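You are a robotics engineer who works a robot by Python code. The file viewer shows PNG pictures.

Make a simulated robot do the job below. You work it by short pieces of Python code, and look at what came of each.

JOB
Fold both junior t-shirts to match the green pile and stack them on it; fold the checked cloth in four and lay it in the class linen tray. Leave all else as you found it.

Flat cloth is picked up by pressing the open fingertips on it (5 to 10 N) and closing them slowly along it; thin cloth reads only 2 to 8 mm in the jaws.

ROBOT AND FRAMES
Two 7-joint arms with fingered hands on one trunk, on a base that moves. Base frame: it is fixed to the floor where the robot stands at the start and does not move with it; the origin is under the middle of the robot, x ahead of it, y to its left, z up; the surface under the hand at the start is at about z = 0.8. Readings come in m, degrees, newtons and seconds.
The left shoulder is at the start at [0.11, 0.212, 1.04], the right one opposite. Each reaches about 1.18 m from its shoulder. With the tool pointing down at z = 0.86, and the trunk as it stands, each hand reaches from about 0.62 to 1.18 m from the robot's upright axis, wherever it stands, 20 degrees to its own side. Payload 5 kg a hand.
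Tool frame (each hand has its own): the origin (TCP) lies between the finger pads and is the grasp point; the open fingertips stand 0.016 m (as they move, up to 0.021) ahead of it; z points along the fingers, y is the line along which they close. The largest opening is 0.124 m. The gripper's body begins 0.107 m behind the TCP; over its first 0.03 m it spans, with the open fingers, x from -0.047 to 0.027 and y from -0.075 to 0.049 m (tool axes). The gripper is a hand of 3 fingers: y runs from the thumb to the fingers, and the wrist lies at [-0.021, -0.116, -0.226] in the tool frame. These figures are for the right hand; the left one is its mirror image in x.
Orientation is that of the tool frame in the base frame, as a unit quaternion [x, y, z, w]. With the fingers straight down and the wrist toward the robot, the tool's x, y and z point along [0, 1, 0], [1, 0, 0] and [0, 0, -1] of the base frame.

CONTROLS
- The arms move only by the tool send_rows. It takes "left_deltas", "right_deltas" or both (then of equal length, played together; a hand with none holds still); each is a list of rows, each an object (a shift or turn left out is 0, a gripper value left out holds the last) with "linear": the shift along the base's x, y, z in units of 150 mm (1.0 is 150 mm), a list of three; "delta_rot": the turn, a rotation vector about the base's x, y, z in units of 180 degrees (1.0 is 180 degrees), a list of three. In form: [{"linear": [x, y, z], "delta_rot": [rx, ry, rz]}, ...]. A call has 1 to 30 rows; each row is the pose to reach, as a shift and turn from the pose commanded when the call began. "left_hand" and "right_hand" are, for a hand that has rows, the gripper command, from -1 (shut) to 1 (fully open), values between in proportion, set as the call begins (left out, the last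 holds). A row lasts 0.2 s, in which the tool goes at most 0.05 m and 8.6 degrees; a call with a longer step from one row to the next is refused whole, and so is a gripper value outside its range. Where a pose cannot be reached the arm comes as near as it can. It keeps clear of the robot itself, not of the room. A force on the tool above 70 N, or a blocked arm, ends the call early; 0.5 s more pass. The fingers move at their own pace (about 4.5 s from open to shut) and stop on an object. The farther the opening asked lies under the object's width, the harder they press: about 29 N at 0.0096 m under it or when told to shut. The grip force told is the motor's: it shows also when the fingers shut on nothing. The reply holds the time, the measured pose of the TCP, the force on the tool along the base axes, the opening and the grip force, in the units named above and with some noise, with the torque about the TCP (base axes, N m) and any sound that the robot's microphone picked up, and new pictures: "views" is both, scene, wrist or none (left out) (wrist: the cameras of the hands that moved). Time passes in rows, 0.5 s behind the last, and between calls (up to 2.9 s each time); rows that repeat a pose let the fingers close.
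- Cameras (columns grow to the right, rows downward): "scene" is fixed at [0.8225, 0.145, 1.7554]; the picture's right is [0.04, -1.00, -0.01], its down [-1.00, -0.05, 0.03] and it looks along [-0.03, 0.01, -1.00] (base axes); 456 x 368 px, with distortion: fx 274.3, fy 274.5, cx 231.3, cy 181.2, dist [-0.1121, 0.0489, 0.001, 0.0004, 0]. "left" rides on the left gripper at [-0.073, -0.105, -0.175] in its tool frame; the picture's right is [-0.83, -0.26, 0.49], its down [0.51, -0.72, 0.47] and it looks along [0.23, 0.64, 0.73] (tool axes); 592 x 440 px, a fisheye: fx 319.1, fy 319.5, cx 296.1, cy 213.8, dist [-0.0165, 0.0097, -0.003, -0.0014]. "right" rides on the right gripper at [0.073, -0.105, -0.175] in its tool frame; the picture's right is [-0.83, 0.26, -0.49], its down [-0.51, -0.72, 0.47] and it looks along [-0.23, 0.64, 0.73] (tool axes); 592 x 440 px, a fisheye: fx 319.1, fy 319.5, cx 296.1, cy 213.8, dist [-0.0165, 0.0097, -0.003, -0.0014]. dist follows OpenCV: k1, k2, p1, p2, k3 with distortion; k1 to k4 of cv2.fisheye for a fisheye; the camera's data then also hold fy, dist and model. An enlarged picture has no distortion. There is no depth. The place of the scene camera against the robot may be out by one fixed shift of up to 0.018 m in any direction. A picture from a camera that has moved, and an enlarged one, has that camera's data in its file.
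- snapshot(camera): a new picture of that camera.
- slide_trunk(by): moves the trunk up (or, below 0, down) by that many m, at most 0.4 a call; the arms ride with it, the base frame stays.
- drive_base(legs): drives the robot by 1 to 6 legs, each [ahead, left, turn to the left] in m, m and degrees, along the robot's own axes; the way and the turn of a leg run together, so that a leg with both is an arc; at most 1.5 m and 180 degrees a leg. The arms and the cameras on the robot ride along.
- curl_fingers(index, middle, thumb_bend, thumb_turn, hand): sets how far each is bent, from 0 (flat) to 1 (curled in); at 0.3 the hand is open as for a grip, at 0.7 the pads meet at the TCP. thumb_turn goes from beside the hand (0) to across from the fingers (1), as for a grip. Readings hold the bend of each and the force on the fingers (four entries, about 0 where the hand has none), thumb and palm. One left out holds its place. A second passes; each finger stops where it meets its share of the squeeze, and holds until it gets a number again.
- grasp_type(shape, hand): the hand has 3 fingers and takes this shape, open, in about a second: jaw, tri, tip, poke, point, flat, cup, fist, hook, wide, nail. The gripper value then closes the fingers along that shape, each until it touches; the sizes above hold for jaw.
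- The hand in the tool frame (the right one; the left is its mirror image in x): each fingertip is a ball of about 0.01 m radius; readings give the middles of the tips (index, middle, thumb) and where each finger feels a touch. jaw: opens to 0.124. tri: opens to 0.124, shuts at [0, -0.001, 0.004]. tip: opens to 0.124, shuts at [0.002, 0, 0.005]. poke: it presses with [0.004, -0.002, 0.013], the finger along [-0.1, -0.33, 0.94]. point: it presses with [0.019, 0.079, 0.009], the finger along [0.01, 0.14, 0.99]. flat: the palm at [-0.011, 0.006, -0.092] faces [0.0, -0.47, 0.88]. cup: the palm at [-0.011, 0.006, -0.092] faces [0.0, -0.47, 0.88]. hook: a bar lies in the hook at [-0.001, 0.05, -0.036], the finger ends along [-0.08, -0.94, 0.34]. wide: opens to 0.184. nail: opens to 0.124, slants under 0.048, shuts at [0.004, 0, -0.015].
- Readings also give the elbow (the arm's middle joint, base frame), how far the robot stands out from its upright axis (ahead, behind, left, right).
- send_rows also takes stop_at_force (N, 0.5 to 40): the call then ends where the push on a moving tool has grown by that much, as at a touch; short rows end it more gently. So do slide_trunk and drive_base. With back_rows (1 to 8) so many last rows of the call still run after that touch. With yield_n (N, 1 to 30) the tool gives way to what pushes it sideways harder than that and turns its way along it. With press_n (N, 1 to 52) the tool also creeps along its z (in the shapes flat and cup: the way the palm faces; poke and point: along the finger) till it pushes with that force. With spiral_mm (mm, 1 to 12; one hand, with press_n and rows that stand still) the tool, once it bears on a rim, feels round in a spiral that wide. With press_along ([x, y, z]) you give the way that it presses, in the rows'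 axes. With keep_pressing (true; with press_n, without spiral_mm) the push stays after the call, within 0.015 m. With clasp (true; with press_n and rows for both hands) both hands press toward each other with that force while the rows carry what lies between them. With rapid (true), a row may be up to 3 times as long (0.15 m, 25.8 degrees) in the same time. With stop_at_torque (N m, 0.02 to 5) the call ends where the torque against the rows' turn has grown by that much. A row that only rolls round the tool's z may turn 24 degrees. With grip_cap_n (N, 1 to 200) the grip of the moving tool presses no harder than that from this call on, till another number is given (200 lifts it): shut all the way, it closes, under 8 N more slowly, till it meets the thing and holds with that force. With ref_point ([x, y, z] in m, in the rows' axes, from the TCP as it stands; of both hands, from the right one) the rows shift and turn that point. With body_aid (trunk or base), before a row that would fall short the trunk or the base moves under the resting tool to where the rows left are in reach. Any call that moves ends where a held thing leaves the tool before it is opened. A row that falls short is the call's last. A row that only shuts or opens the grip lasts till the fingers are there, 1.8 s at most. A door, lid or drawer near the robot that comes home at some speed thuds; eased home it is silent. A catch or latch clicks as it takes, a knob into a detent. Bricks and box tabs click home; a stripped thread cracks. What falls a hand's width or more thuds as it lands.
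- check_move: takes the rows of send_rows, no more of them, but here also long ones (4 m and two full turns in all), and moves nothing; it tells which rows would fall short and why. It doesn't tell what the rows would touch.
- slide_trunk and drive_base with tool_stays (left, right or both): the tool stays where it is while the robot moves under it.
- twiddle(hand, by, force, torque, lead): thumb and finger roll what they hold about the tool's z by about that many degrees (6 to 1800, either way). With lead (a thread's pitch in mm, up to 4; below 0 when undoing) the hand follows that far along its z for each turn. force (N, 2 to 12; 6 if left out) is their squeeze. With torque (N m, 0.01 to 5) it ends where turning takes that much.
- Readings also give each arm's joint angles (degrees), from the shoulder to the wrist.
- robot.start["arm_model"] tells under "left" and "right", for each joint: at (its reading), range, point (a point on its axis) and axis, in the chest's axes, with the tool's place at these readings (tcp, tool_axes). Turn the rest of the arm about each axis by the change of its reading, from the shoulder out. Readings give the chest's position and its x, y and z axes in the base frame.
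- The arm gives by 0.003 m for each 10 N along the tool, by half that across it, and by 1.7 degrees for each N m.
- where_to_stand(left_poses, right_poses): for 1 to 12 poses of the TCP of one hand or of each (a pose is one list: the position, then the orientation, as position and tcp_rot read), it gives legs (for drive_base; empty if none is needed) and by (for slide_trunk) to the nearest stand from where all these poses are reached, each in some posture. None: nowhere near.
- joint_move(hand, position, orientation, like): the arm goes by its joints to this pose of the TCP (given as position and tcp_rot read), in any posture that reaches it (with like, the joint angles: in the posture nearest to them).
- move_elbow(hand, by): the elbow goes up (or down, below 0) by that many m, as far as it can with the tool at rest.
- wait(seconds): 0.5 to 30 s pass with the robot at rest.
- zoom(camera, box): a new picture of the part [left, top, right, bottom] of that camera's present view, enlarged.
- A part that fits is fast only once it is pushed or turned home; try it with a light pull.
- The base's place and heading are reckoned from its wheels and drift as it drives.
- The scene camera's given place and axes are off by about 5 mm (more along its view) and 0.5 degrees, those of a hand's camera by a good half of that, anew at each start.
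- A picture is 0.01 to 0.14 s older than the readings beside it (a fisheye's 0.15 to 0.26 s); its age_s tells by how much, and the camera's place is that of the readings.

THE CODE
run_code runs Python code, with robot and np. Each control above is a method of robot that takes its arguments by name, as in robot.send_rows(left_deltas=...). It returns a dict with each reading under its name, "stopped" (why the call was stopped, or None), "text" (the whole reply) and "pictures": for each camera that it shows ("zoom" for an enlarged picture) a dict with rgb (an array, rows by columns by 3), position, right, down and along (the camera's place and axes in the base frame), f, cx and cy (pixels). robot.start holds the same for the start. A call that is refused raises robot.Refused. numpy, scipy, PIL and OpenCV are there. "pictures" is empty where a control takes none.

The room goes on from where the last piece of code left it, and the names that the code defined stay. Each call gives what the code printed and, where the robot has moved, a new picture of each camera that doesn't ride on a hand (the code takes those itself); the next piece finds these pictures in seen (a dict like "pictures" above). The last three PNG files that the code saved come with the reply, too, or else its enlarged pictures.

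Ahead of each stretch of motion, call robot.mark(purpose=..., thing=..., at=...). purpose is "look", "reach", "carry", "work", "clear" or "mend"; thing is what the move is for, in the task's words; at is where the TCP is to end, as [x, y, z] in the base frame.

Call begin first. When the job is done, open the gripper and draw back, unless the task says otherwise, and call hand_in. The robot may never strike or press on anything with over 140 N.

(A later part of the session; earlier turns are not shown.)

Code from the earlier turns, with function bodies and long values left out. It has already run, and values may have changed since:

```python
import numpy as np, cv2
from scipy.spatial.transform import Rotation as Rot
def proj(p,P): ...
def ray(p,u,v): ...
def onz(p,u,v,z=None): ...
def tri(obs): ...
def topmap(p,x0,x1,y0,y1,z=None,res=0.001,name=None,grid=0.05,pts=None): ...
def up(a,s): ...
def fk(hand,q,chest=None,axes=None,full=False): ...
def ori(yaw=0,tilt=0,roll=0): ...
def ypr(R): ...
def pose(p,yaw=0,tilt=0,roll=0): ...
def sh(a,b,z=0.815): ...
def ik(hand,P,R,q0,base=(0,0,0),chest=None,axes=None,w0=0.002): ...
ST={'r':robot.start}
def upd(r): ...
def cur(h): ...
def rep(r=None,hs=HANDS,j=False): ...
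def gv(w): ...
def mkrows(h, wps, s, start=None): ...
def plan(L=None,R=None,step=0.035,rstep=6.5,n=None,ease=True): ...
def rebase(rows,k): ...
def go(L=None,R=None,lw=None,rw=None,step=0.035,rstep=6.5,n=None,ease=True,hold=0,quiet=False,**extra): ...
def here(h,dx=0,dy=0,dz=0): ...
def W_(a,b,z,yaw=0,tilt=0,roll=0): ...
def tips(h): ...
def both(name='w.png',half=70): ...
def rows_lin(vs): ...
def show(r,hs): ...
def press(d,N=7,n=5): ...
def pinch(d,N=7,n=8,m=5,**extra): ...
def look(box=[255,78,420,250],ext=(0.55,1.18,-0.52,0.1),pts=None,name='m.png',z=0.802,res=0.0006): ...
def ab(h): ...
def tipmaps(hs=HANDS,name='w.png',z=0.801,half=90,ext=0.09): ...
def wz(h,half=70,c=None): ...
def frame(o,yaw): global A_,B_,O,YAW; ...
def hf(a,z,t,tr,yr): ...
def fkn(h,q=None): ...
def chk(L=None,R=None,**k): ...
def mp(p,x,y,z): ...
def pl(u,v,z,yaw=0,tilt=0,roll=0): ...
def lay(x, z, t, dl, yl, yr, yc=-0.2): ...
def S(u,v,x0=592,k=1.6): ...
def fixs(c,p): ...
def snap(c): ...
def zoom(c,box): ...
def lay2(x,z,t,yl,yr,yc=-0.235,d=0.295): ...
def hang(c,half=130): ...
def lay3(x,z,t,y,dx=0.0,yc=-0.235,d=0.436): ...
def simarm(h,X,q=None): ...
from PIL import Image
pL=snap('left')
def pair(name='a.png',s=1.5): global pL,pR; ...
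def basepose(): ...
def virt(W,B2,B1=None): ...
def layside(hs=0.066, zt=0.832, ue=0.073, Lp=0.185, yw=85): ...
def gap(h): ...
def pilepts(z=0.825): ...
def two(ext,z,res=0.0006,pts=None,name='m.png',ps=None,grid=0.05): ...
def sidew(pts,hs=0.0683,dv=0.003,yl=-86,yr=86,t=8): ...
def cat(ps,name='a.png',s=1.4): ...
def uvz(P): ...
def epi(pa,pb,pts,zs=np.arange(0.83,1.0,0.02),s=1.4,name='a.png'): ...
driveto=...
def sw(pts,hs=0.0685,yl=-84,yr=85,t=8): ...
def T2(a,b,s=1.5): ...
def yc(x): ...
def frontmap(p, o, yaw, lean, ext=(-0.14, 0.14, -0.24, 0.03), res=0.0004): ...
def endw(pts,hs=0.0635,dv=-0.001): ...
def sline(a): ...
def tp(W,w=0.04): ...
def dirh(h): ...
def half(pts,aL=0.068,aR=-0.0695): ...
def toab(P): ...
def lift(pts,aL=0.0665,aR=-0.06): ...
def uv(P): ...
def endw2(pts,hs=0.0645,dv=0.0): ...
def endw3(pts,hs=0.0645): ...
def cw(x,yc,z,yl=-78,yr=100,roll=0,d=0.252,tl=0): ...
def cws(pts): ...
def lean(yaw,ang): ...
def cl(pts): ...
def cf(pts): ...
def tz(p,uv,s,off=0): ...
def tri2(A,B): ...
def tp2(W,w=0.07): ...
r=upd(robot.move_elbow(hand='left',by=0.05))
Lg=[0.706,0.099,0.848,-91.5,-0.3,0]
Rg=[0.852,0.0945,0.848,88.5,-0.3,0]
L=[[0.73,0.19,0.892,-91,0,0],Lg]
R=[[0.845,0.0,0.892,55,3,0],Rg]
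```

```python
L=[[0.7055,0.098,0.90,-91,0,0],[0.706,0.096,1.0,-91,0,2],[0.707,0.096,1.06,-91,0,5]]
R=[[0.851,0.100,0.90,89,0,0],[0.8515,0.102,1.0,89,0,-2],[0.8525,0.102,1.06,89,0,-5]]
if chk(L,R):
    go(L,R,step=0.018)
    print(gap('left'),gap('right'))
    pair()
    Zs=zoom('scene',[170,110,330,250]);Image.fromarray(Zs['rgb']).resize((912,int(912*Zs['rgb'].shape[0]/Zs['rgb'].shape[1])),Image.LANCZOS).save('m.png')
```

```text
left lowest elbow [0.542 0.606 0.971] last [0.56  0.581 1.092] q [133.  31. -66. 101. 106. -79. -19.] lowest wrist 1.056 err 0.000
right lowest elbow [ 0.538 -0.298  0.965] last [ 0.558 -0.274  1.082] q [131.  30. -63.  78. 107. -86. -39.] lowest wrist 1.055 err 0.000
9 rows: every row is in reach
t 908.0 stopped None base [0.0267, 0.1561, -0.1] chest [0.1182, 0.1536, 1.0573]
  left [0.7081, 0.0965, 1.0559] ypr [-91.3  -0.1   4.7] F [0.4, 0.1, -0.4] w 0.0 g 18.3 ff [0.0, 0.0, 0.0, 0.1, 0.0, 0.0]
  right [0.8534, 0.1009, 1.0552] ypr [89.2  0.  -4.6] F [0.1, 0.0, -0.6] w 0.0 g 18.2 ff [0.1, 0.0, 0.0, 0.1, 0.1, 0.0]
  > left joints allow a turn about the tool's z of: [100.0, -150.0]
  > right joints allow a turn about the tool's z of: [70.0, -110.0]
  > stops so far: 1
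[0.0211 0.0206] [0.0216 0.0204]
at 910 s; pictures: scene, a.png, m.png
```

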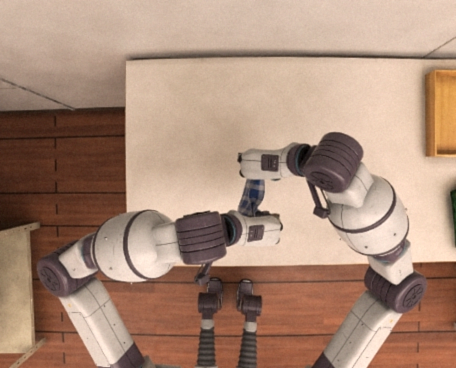

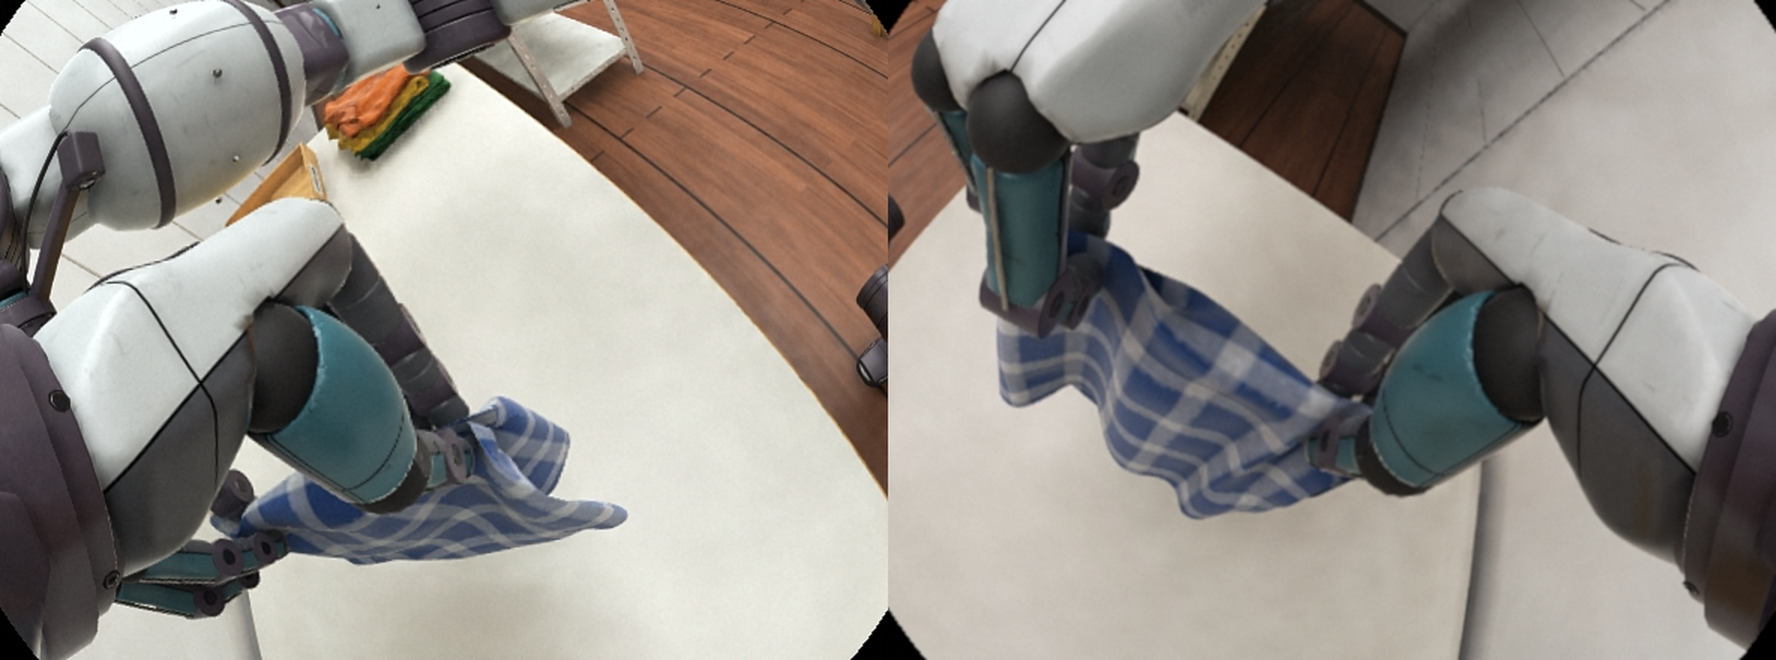

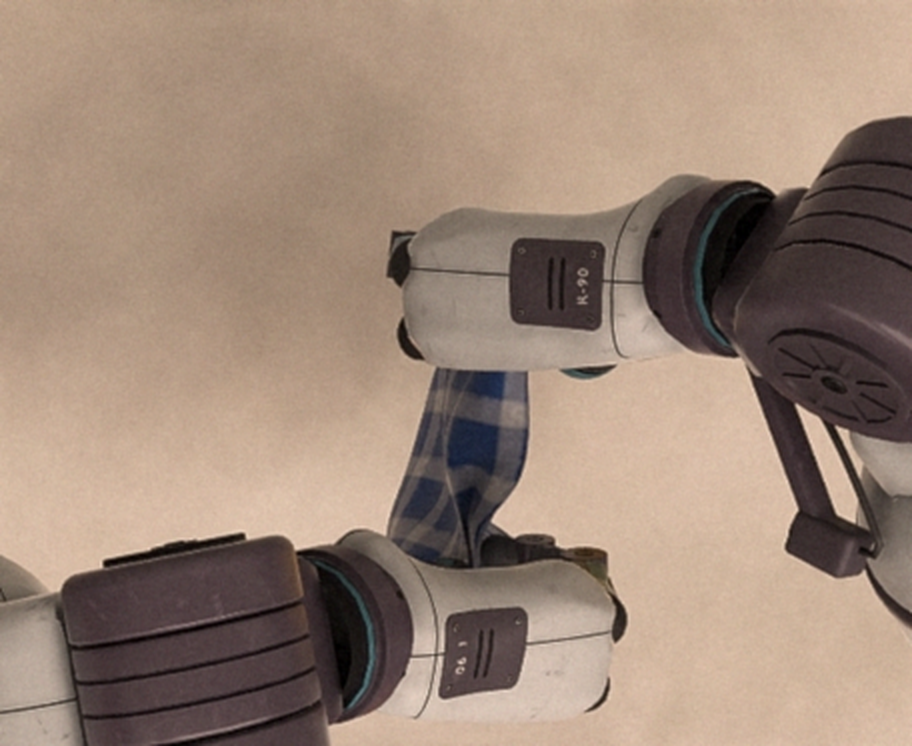

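```python
a=zoom('left',[120,230,440,400]);b=zoom('right',[50,130,340,370]);cat([a,b],'w.png',1.6)
print(a['position'],b['position'])
```

```text
[0.6227 0.2027 1.2242] [ 0.7653 -0.0033  1.2245]
at 914 s; pictures: w.png
```

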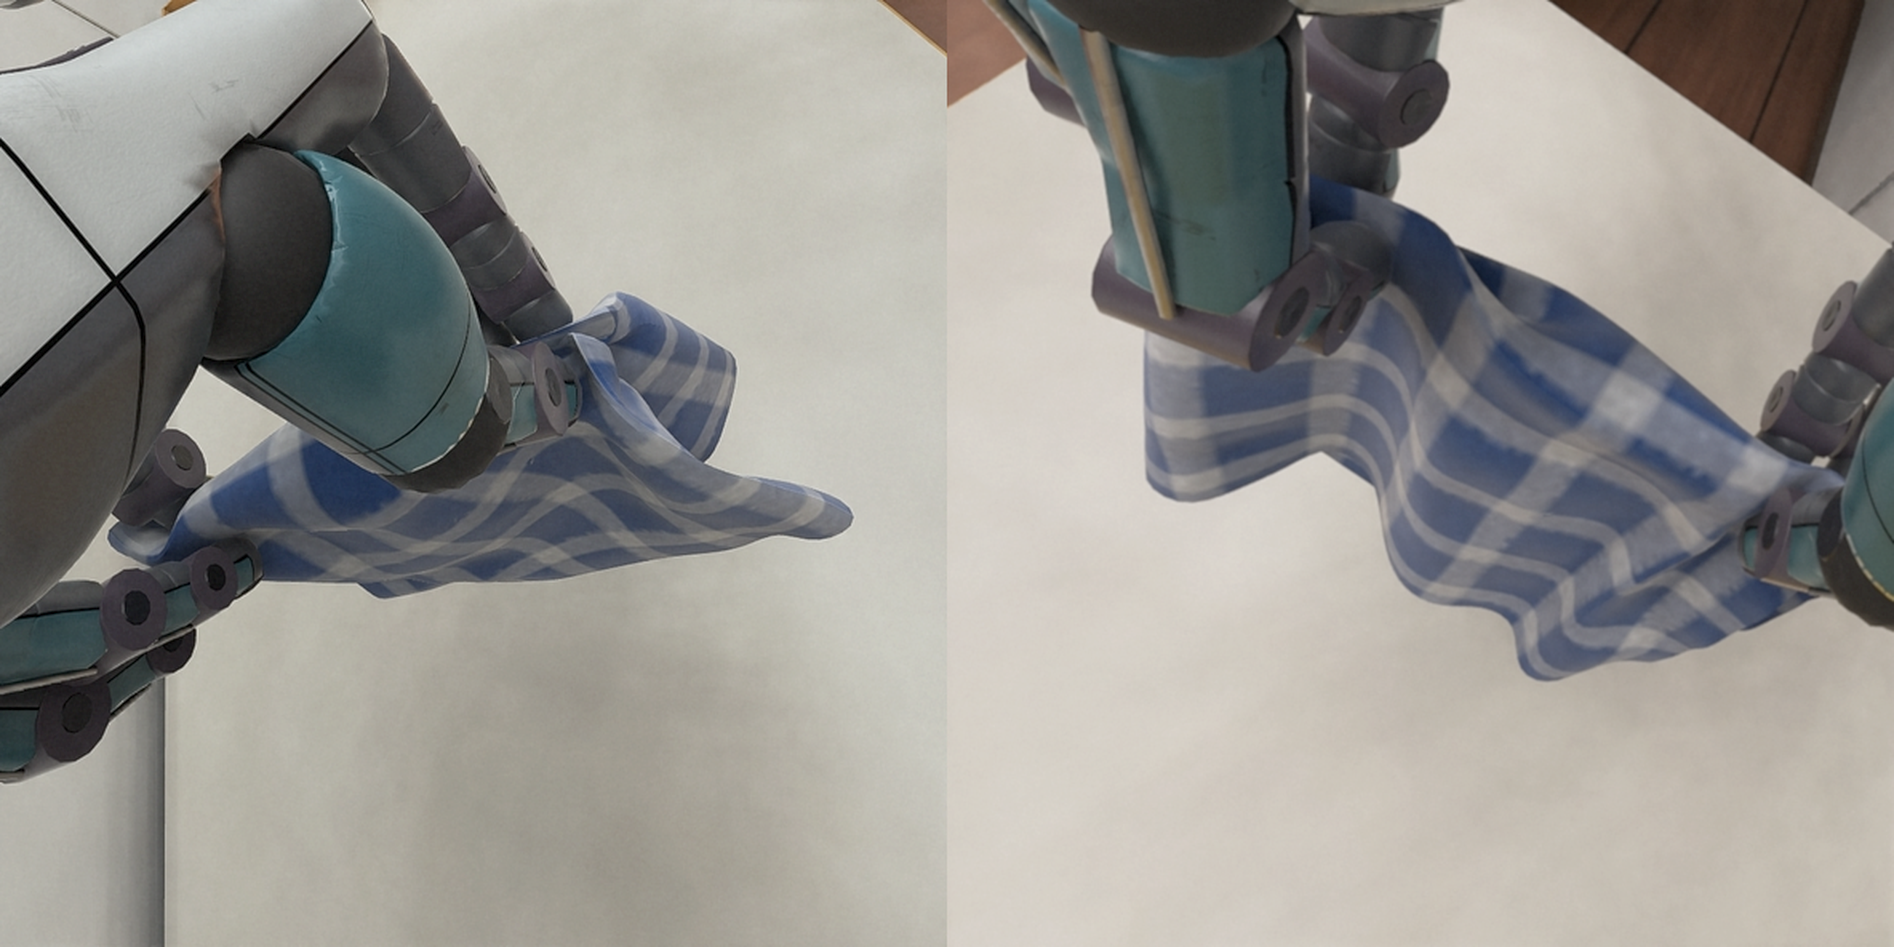

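```python
TY=3.0
def tw(pts,xc=1.056,sp=0.149,yaw=TY):
    L=[];R=[];e=np.array([np.cos(np.radians(yaw+5)),np.sin(np.radians(yaw+5))]);
    e=np.array([np.cos(np.radians(yaw+2)),np.sin(np.radians(yaw+2))])
    for y,z,t,le in pts:
        c=np.array([xc-(y+0.70)*np.tan(np.radians(yaw)),y])
        ol=Rot.from_euler('y',-le,degrees=True)*ori(-90+yaw,t,0);orr=Rot.from_euler('y',-le,degrees=True)*ori(90+yaw,-t,0)
        L.append(list(c-e*sp/2)+[z]+list(ypr(ol)));R.append(list(c+e*sp/2)+[z]+list(ypr(orr)))
    return L,R
PT=[(-0.70,1.06,0,12),(-0.79,1.0,0,10),(-0.80,0.965,0,8),(-0.775,0.94,4,7),(-0.72,0.895,10,5),(-0.675,0.855,16,4),(-0.655,0.835,18,4)]
L,R=tw(PT)
L0=[[0.80,0.096,1.075]+lean(-88,12)];R0=[[0.949,0.109,1.075]+lean(92,12)]
for B2 in [(0.18,-0.57,0),(0.21,-0.57,0)]:
    print(B2,chk(L0+virt(L,B2),R0+virt(R,B2)))
```

```text
left lowest elbow [0.547 0.574 0.915] last [0.547 0.574 0.915] q [109.  30. -65.  90. 102. -57. -40.] lowest wrist 1.014 err 0.000
right lowest elbow [ 0.597 -0.176  1.023] last [ 0.597 -0.176  1.023] q [124.  18. -75.  53.  93. -86. -59.] lowest wrist 1.086 err 0.000
18 rows: every row is in reach
(0.18, -0.57, 0) True
left lowest elbow [0.538 0.591 0.914] last [0.538 0.591 0.914] q [108.  32. -66.  96. 100. -55. -36.] lowest wrist 1.014 err 0.000
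right lowest elbow [ 0.587 -0.208  1.016] last [ 0.587 -0.208  1.016] q [123.  22. -74.  62.  92. -86. -54.] lowest wrist 1.086 err 0.000
18 rows: every row is in reach
(0.21, -0.57, 0) True
at 917 s; pictures: scene
```

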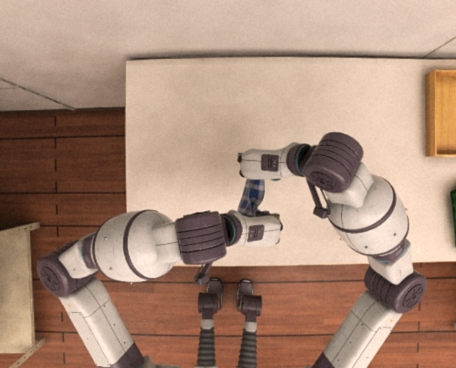

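```python
robot.mark(purpose='carry',thing='folded checked cloth',at=[0.98,-0.655,0.835])
L0=[[0.80,0.096,1.078]+lean(-88,12)];R0=[[0.948,0.108,1.078]+lean(92,12)]
if chk(L0,R0):
    go(L0,R0,step=0.025)
    if max(np.linalg.norm(ST['r']['left_contact_force']),np.linalg.norm(ST['r']['right_contact_force']))<6:
        driveto(0.19,-0.585,0)
        print(gap('left'),gap('right'),basepose())
        pair()
```

```text
left lowest elbow [0.564 0.575 1.09 ] last [0.572 0.555 1.102] q [134.  28. -66.  90. 100. -78. -26.] lowest wrist 1.287 err 0.000
right lowest elbow [ 0.565 -0.261  1.082] last [ 0.584 -0.208  1.107] q [134.  22. -63.  59. 103. -87. -55.] lowest wrist 1.287 err 0.000
4 rows: every row is in reach
t 918.0 stopped None base [0.0267, 0.1561, -0.1] chest [0.1179, 0.1533, 1.0583]
  left [0.8004, 0.0958, 1.0776] ypr [-88.    0.7  12. ] F [1.2, 0.5, -0.7] w 0.0 g 18.1 ff [0.1, 0.0, 0.1, 0.1, 0.0, 0.0]
  right [0.9482, 0.1078, 1.078] ypr [ 91.7  -0.2 -12.2] F [-0.6, -0.2, -0.4] w 0.0 g 17.7 ff [0.1, 0.0, 0.1, 0.0, 0.1, 0.1]
  > left joints allow a turn about the tool's z of: [100.0, -130.0]
  > right joints allow a turn about the tool's z of: [80.0, -50.0]
  > stops so far: 1
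t 925.3 stopped None base [0.1696, -0.5686, -1.1] chest [0.2622, -0.573, 1.0584]
  left [0.9435, -0.64, 1.0778] ypr [-88.7   0.7  12.3] F [1.0, 0.2, -0.4] w 0.0 g 17.8 ff [0.0, 0.0, 0.1, 0.0, 0.0, 0.0]
  right [1.0912, -0.6291, 1.0782] ypr [ 90.9  -0.2 -12.3] F [-0.4, 0.2, -0.4] w 0.0 g 18.1 ff [0.0, 0.0, 0.0, 0.1, 0.0, 0.1]
  > stops so far: 1
[0.96, 0.3, 0.5, 0.46]
[0.0211 0.0206] [0.0216 0.0204] [ 0.1696 -0.5686 -1.1   ]
at 927 s; pictures: scene, a.png
```

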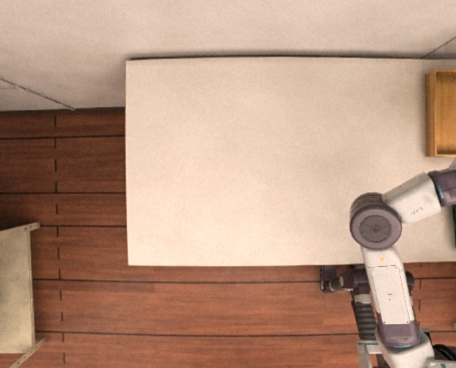

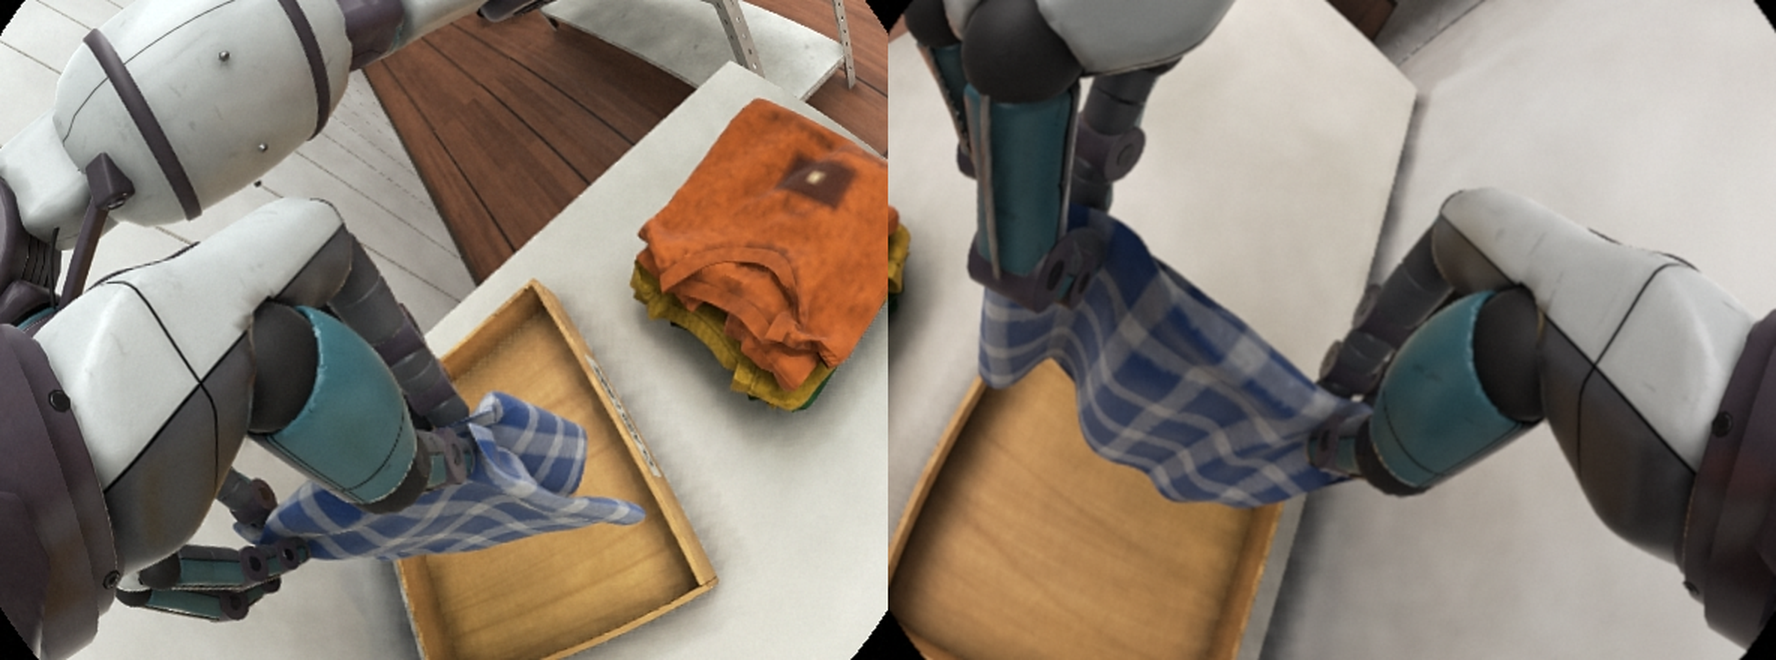

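```python
rim=[np.array(p+(0.855,)) for p in [(0.908,-0.542),(1.194,-0.526),(0.93,-0.875),(1.21,-0.86)]]
two((0.86,1.28,-0.93,-0.48),0.855,res=0.0006,pts=rim,name='w.png')
for px in [(717,582),(533,280)]: print(px,onz(pL,px[0]/1.5,px[1]/1.5,0.855).round(3))
for px in [(696,588),(545,305)]: print('floor',px,[onz(pL,px[0]/1.5,px[1]/1.5,z).round(3) for z in (0.803,0.81)])
```

```text
(717, 582) [ 0.908 -0.524  0.855]
(533, 280) [ 0.939 -0.867  0.855]
floor (696, 588) [array([ 0.937, -0.525,  0.803]), array([ 0.935, -0.526,  0.81 ])]
floor (545, 305) [array([ 0.954, -0.871,  0.803]), array([ 0.952, -0.866,  0.81 ])]
at 927 s; pictures: w.png
```

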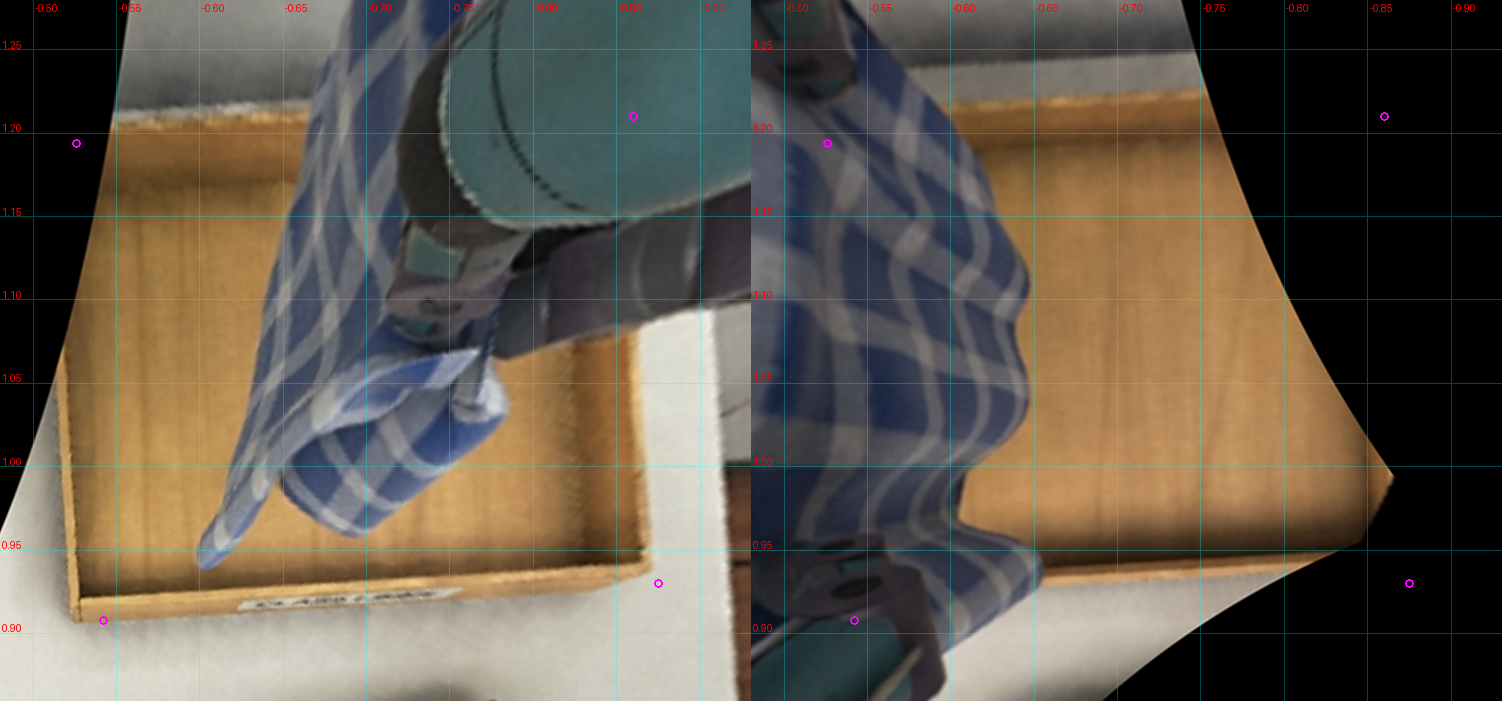

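```python
def tw(pts,xc=1.070,sp=0.1485,yaw=5.0):
    L=[];R=[];e=np.array([np.cos(np.radians(yaw+4)),np.sin(np.radians(yaw+4))])
    for y,z,t,le in pts:
        c=np.array([xc-(y+0.685)*np.tan(np.radians(yaw)),y])
        ol=Rot.from_euler('y',-le,degrees=True)*ori(-90+yaw,t,0);orr=Rot.from_euler('y',-le,degrees=True)*ori(90+yaw,-t,0)
        L.append(list(c-e*sp/2)+[z]+list(ypr(ol)));R.append(list(c+e*sp/2)+[z]+list(ypr(orr)))
    return L,R
P1=[(-0.73,1.055,0,12),(-0.793,0.992,0,10)]
P2=[(-0.78,0.962,2,9),(-0.748,0.935,6,8),(-0.703,0.897,11,6),(-0.66,0.86,16,5),(-0.638,0.842,18,5)]
if chk(*tw(P1+P2)):
    go(*tw(P1),step=0.022,hold=3)
    pair()
    two((0.86,1.28,-0.93,-0.48),0.845,res=0.0006,name='w.png')
```

```text
left lowest elbow [ 0.693 -0.148  0.921] last [ 0.693 -0.148  0.921] q [109.  31. -64.  89. 102. -56. -41.] lowest wrist 1.020 err 0.000
right lowest elbow [ 0.748 -0.858  1.035] last [ 0.748 -0.858  1.035] q [126.  12. -75.  45.  92. -86. -65.] lowest wrist 1.094 err 0.000
15 rows: every row is in reach
t 930.5 stopped None base [0.1696, -0.5688, -1.1] chest [0.2618, -0.5738, 1.0602]
  left [1.006, -0.8054, 0.9919] ypr [-84.9   0.8  10.1] F [1.3, 0.2, -0.4] w 0.0 g 17.9 ff [0.1, 0.0, 0.0, 0.0, 0.0, 0.0]
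  right [1.1529, -0.7814, 0.9924] ypr [ 95.2  -1.2 -10.3] F [-0.7, -0.2, -0.3] w 0.0 g 17.5 ff [0.0, 0.0, 0.0, 0.1, 0.0, 0.0]
  > left joints allow a turn about the tool's z of: [70.0, -90.0]
  > right joints allow a turn about the tool's z of: [70.0, -10.0]
  > stops so far: 1
at 931 s; pictures: scene, a.png, w.png
```

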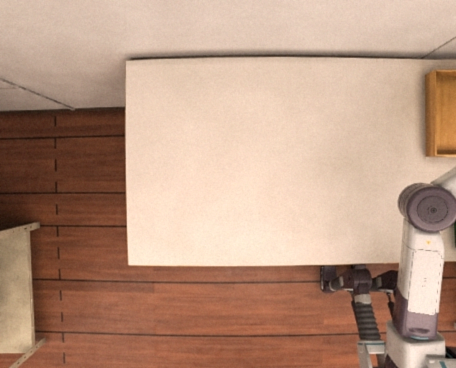

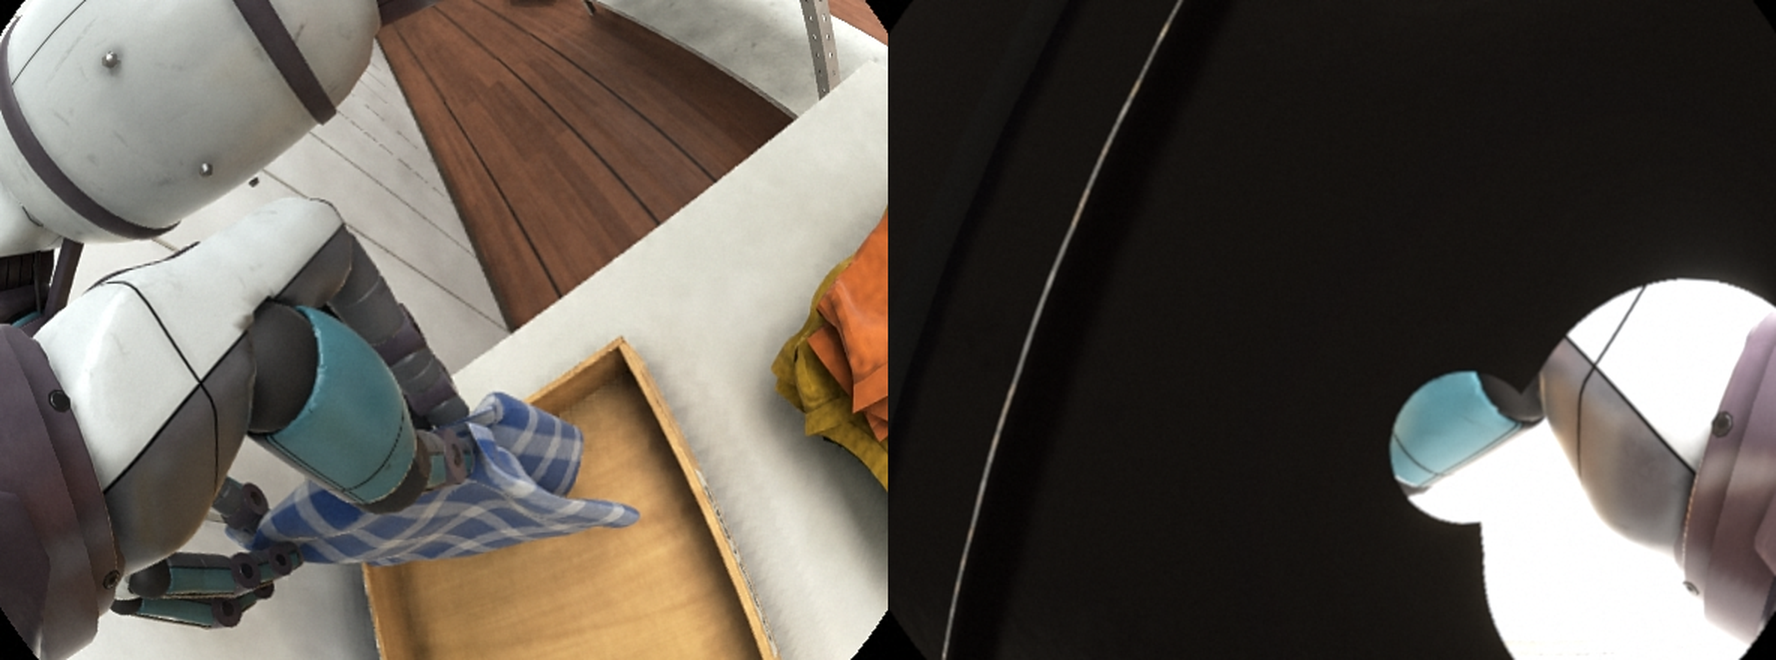

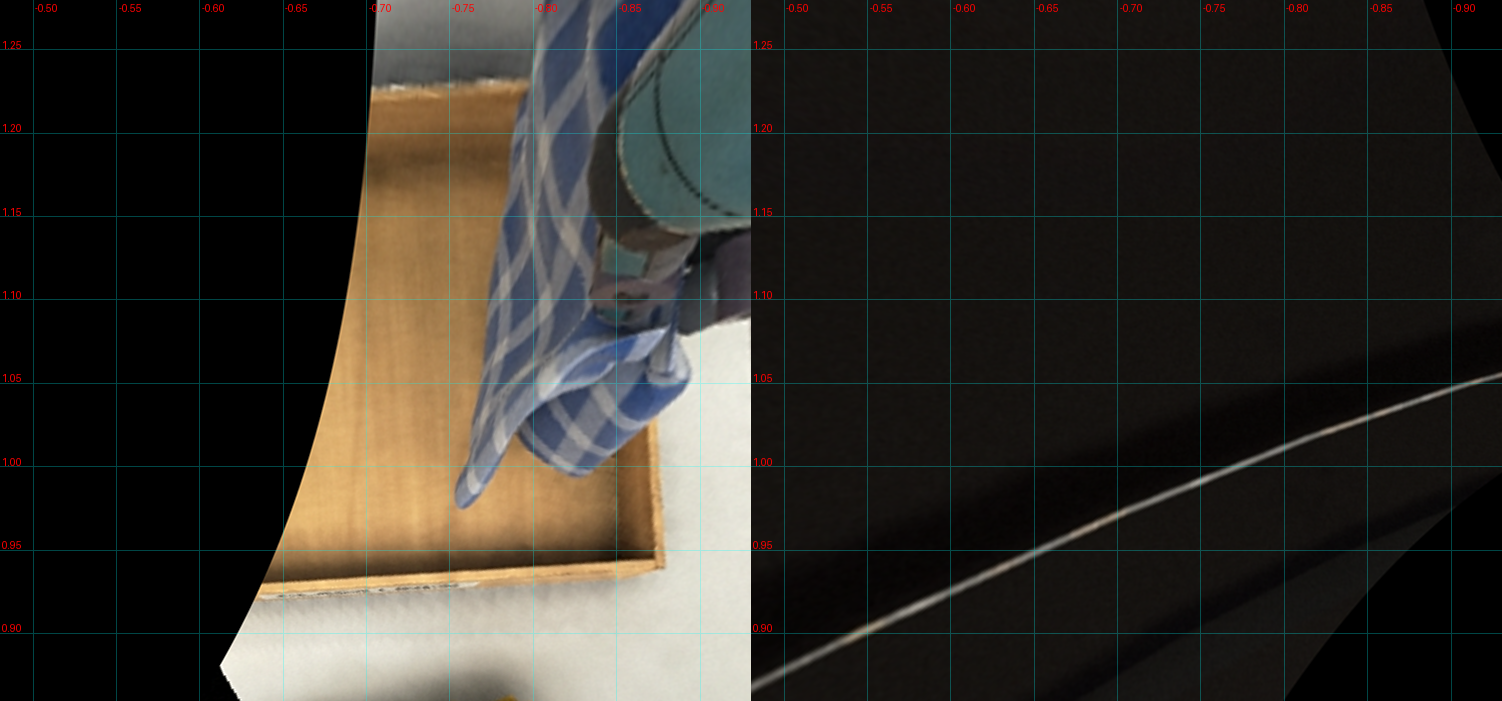

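```python
P2=[(-0.804,0.972,0,10),(-0.788,0.957,1,9),(-0.748,0.948,4,9),(-0.71,0.924,7,8),(-0.668,0.885,11,6),(-0.642,0.857,13,5),(-0.632,0.844,14,5)]
L,R=tw(P2,xc=1.068)
if chk(L,R):
    go(L,R,step=0.014)
    pair()
    two((0.88,1.26,-0.9,-0.48),0.815,res=0.00055,name='w.png')
```

```text
left lowest elbow [ 0.697 -0.15   0.933] last [ 0.697 -0.15   0.933] q [110.  31. -65.  89.  99. -59. -38.] lowest wrist 1.035 err 0.000
right lowest elbow [ 0.746 -0.865  1.028] last [ 0.746 -0.865  1.028] q [124.  12. -72.  45.  94. -85. -65.] lowest wrist 1.092 err 0.000
9 rows: every row is in reach
t 935.7 stopped None base [0.1696, -0.5688, -1.1] chest [0.2621, -0.5737, 1.0587]
  left [0.9901, -0.6437, 0.8442] ypr [-85.1  14.5   4.8] F [0.6, 0.3, -0.3] w 0.0 g 18.0 ff [0.0, 0.0, 0.0, 0.0, 0.1, 0.0]
  right [1.1367, -0.6208, 0.8444] ypr [ 95.  -13.8  -4.7] F [-0.1, 0.1, -0.3] w 0.0 g 18.4 ff [0.0, 0.2, 0.0, 0.0, 0.0, 0.1]
  > left joints allow a turn about the tool's z of: [90.0, -110.0]
  > right joints allow a turn about the tool's z of: [70.0, -20.0]
  > stops so far: 1
at 937 s; pictures: scene, a.png, w.png
```

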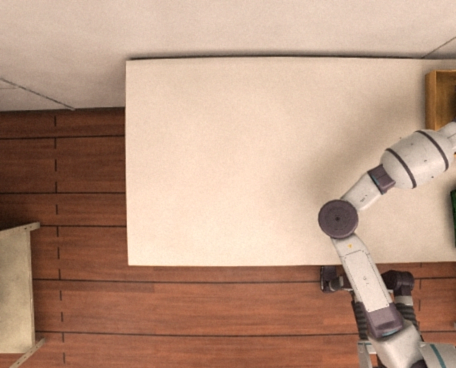

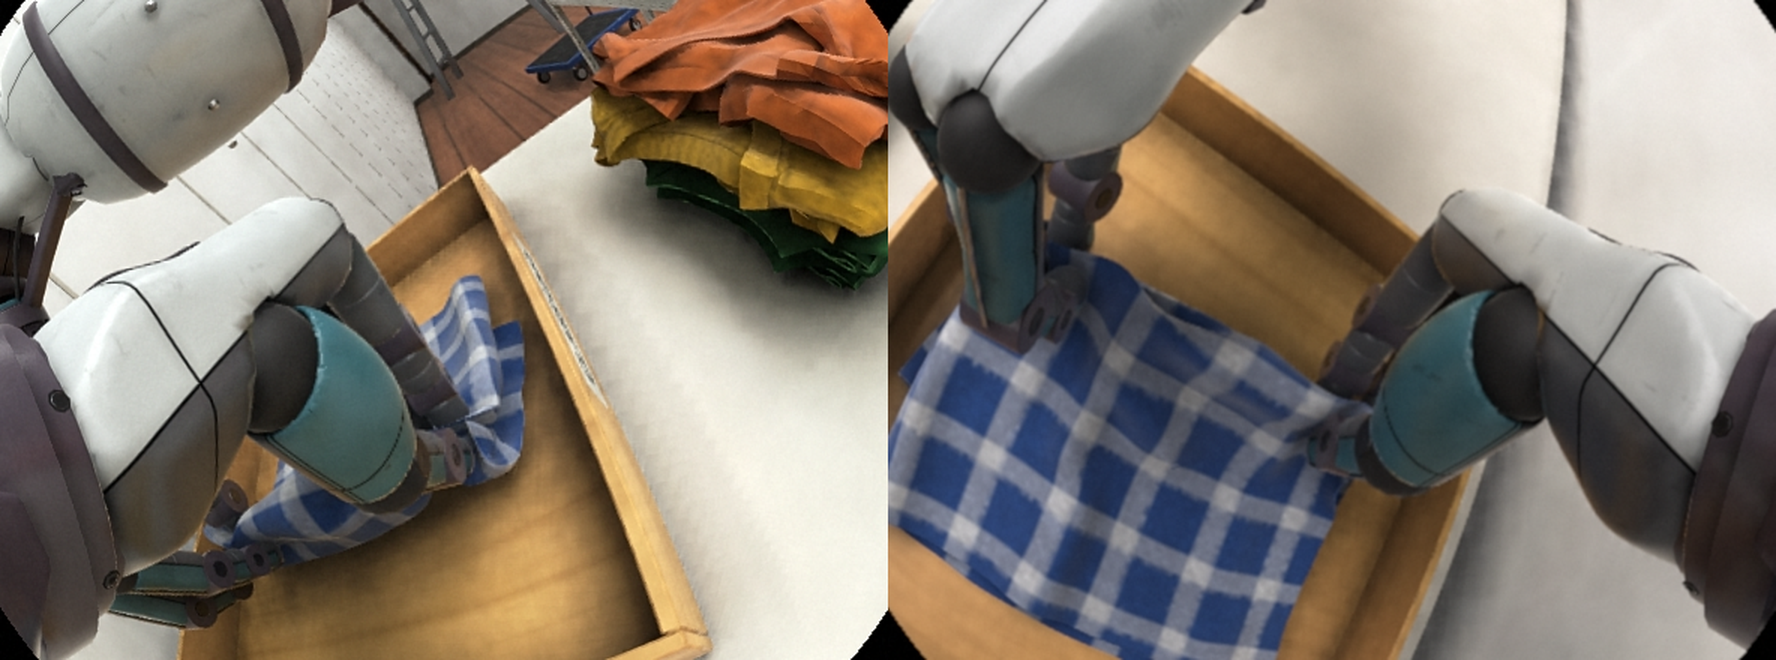

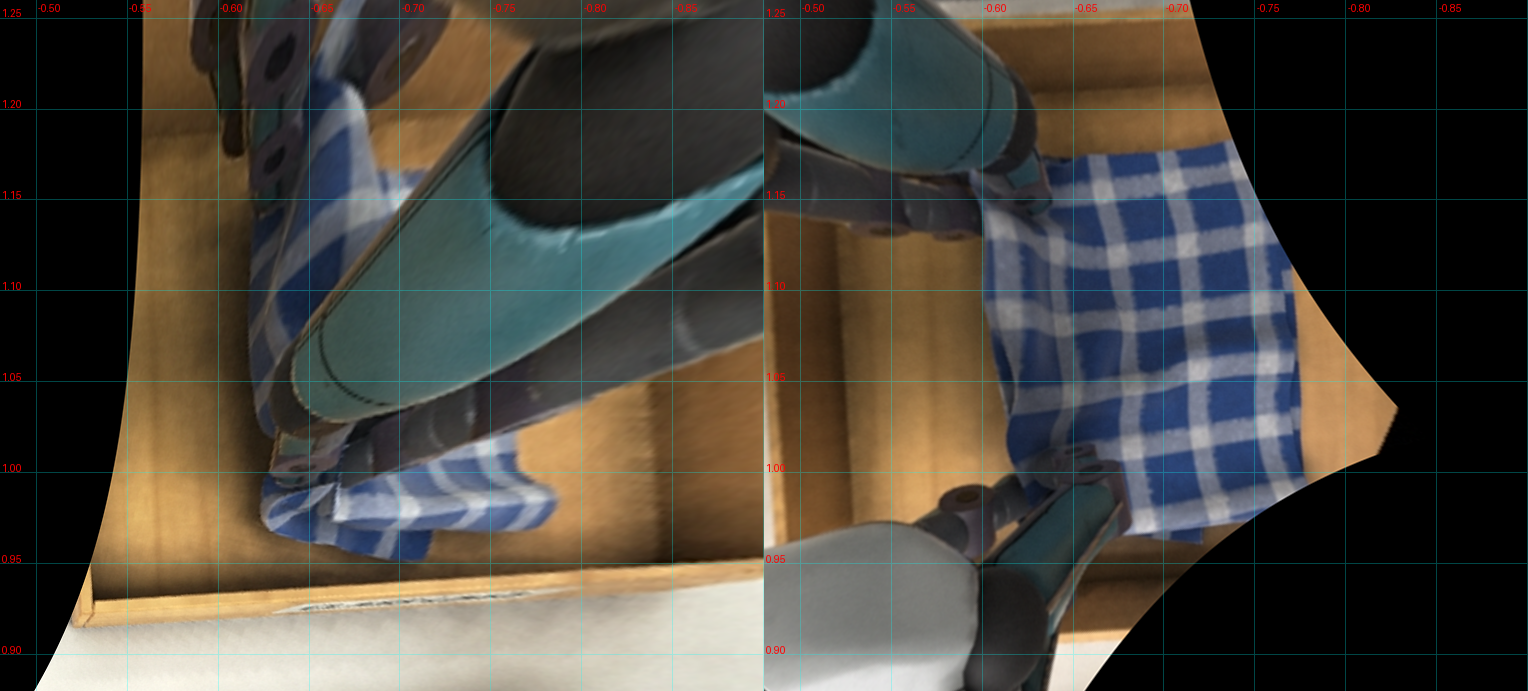

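```python
a=zoom('left',[260,165,390,340]);b=zoom('right',[0,200,320,440]);cat([a,b],'w.png',1.6)
c=zoom('left',[120,290,320,420]);Image.fromarray(c['rgb']).resize((900,int(900*c['rgb'].shape[0]/c['rgb'].shape[1])),Image.LANCZOS).save('m.png')
```

```text
at 942 s; pictures: w.png, m.png
```

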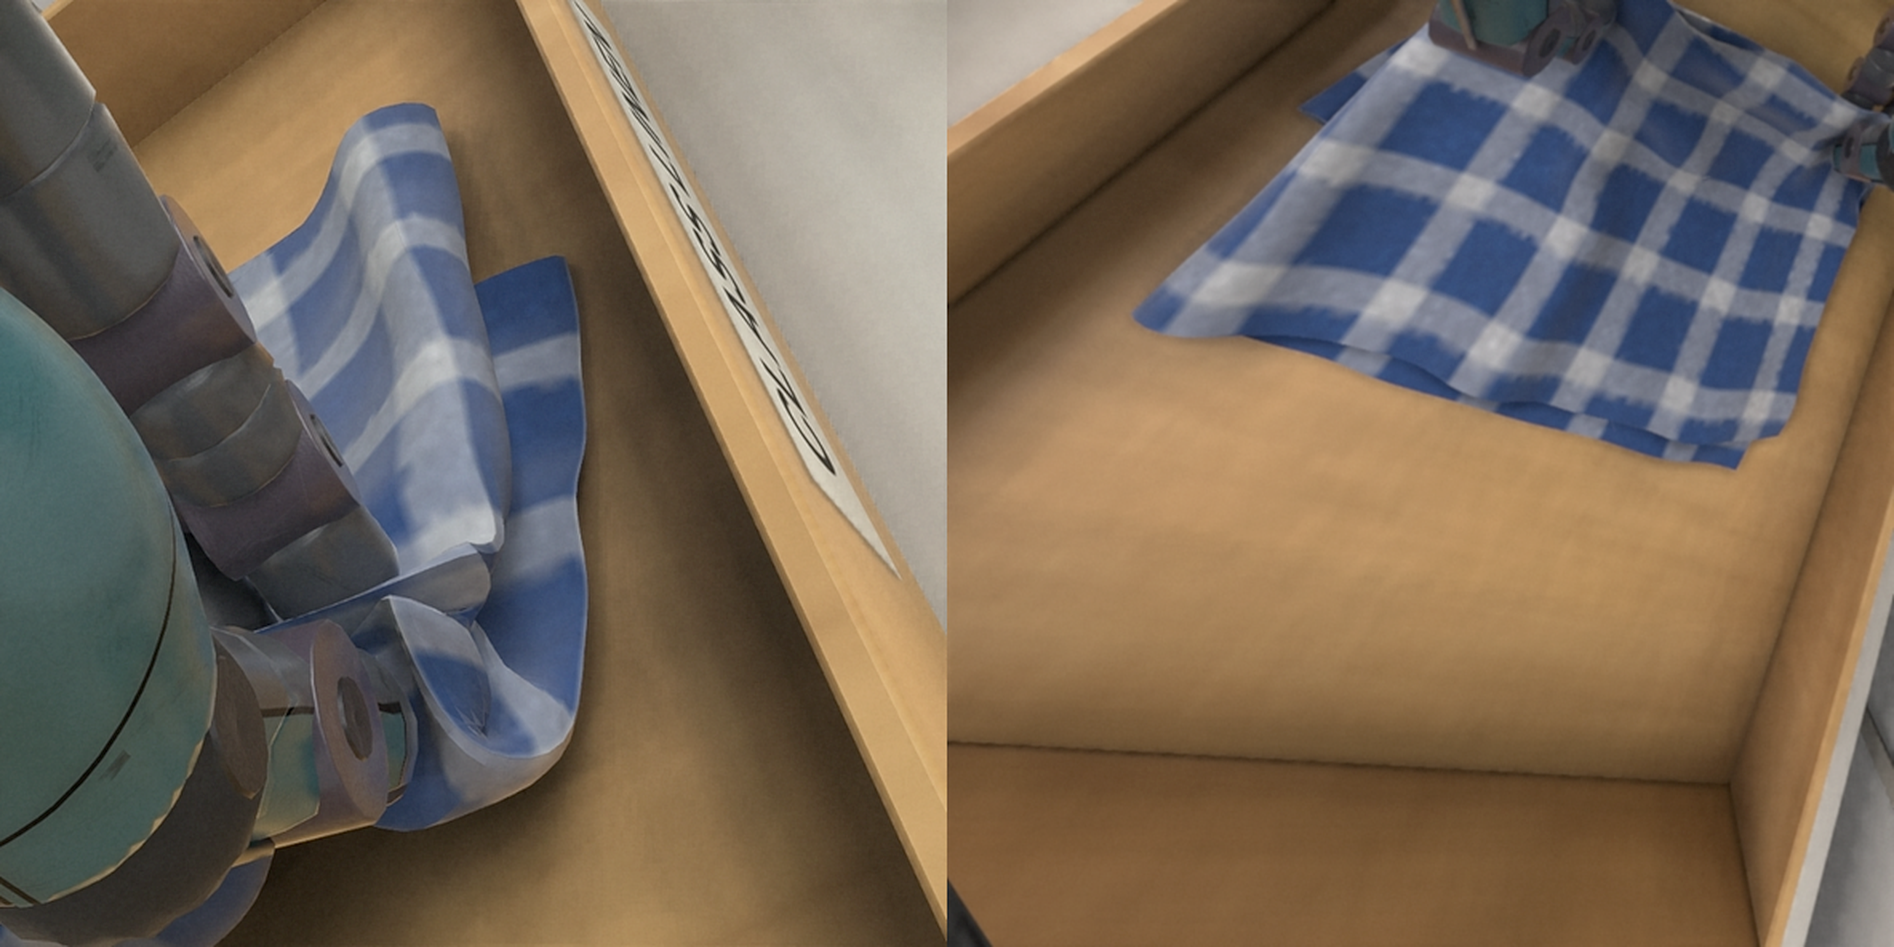

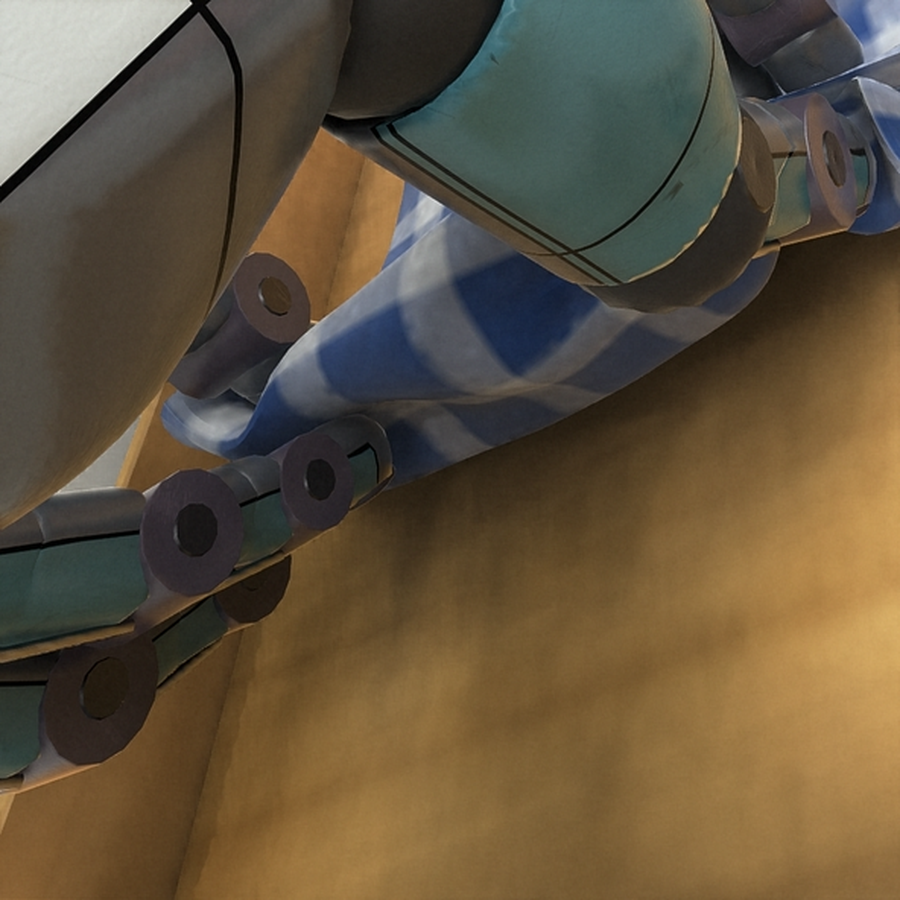

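```python
L,R=tw([(-0.598,0.845,13,5)],xc=1.070)
if chk(L,R):
    go(L,R,n=1,ease=False,hold=2)
    pair()
    two((0.88,1.26,-0.86,-0.46),0.813,res=0.00055,name='w.png')
```

```text
left lowest elbow [ 0.692 -0.139  0.935] last [ 0.686 -0.128  0.937] q [111.  34. -65.  90. 101. -60. -39.] lowest wrist 1.037 err 0.000
right lowest elbow [ 0.748 -0.855  1.028] last [ 0.749 -0.844  1.029] q [125.  10. -72.  44.  94. -84. -64.] lowest wrist 1.092 err 0.000
2 rows: every row is in reach
t 947.0 stopped None base [0.1696, -0.5689, -1.1] chest [0.2619, -0.5734, 1.0586]
  left [0.9891, -0.6091, 0.8447] ypr [-84.9  13.5   4.9] F [0.5, 0.6, -0.6] w 0.0 g 17.8 ff [0.1, 0.0, 0.0, 0.0, 0.0, 0.1]
  right [1.1347, -0.5858, 0.8449] ypr [ 95.  -13.8  -4.7] F [0.2, 0.4, 0.1] w 0.0 g 18.0 ff [0.0, 0.0, 0.0, 0.0, 0.0, 0.0]
  > left joints allow a turn about the tool's z of: [90.0, -110.0]
  > right joints allow a turn about the tool's z of: [70.0, -20.0]
  > stops so far: 1
at 948 s; pictures: scene, a.png, w.png
```

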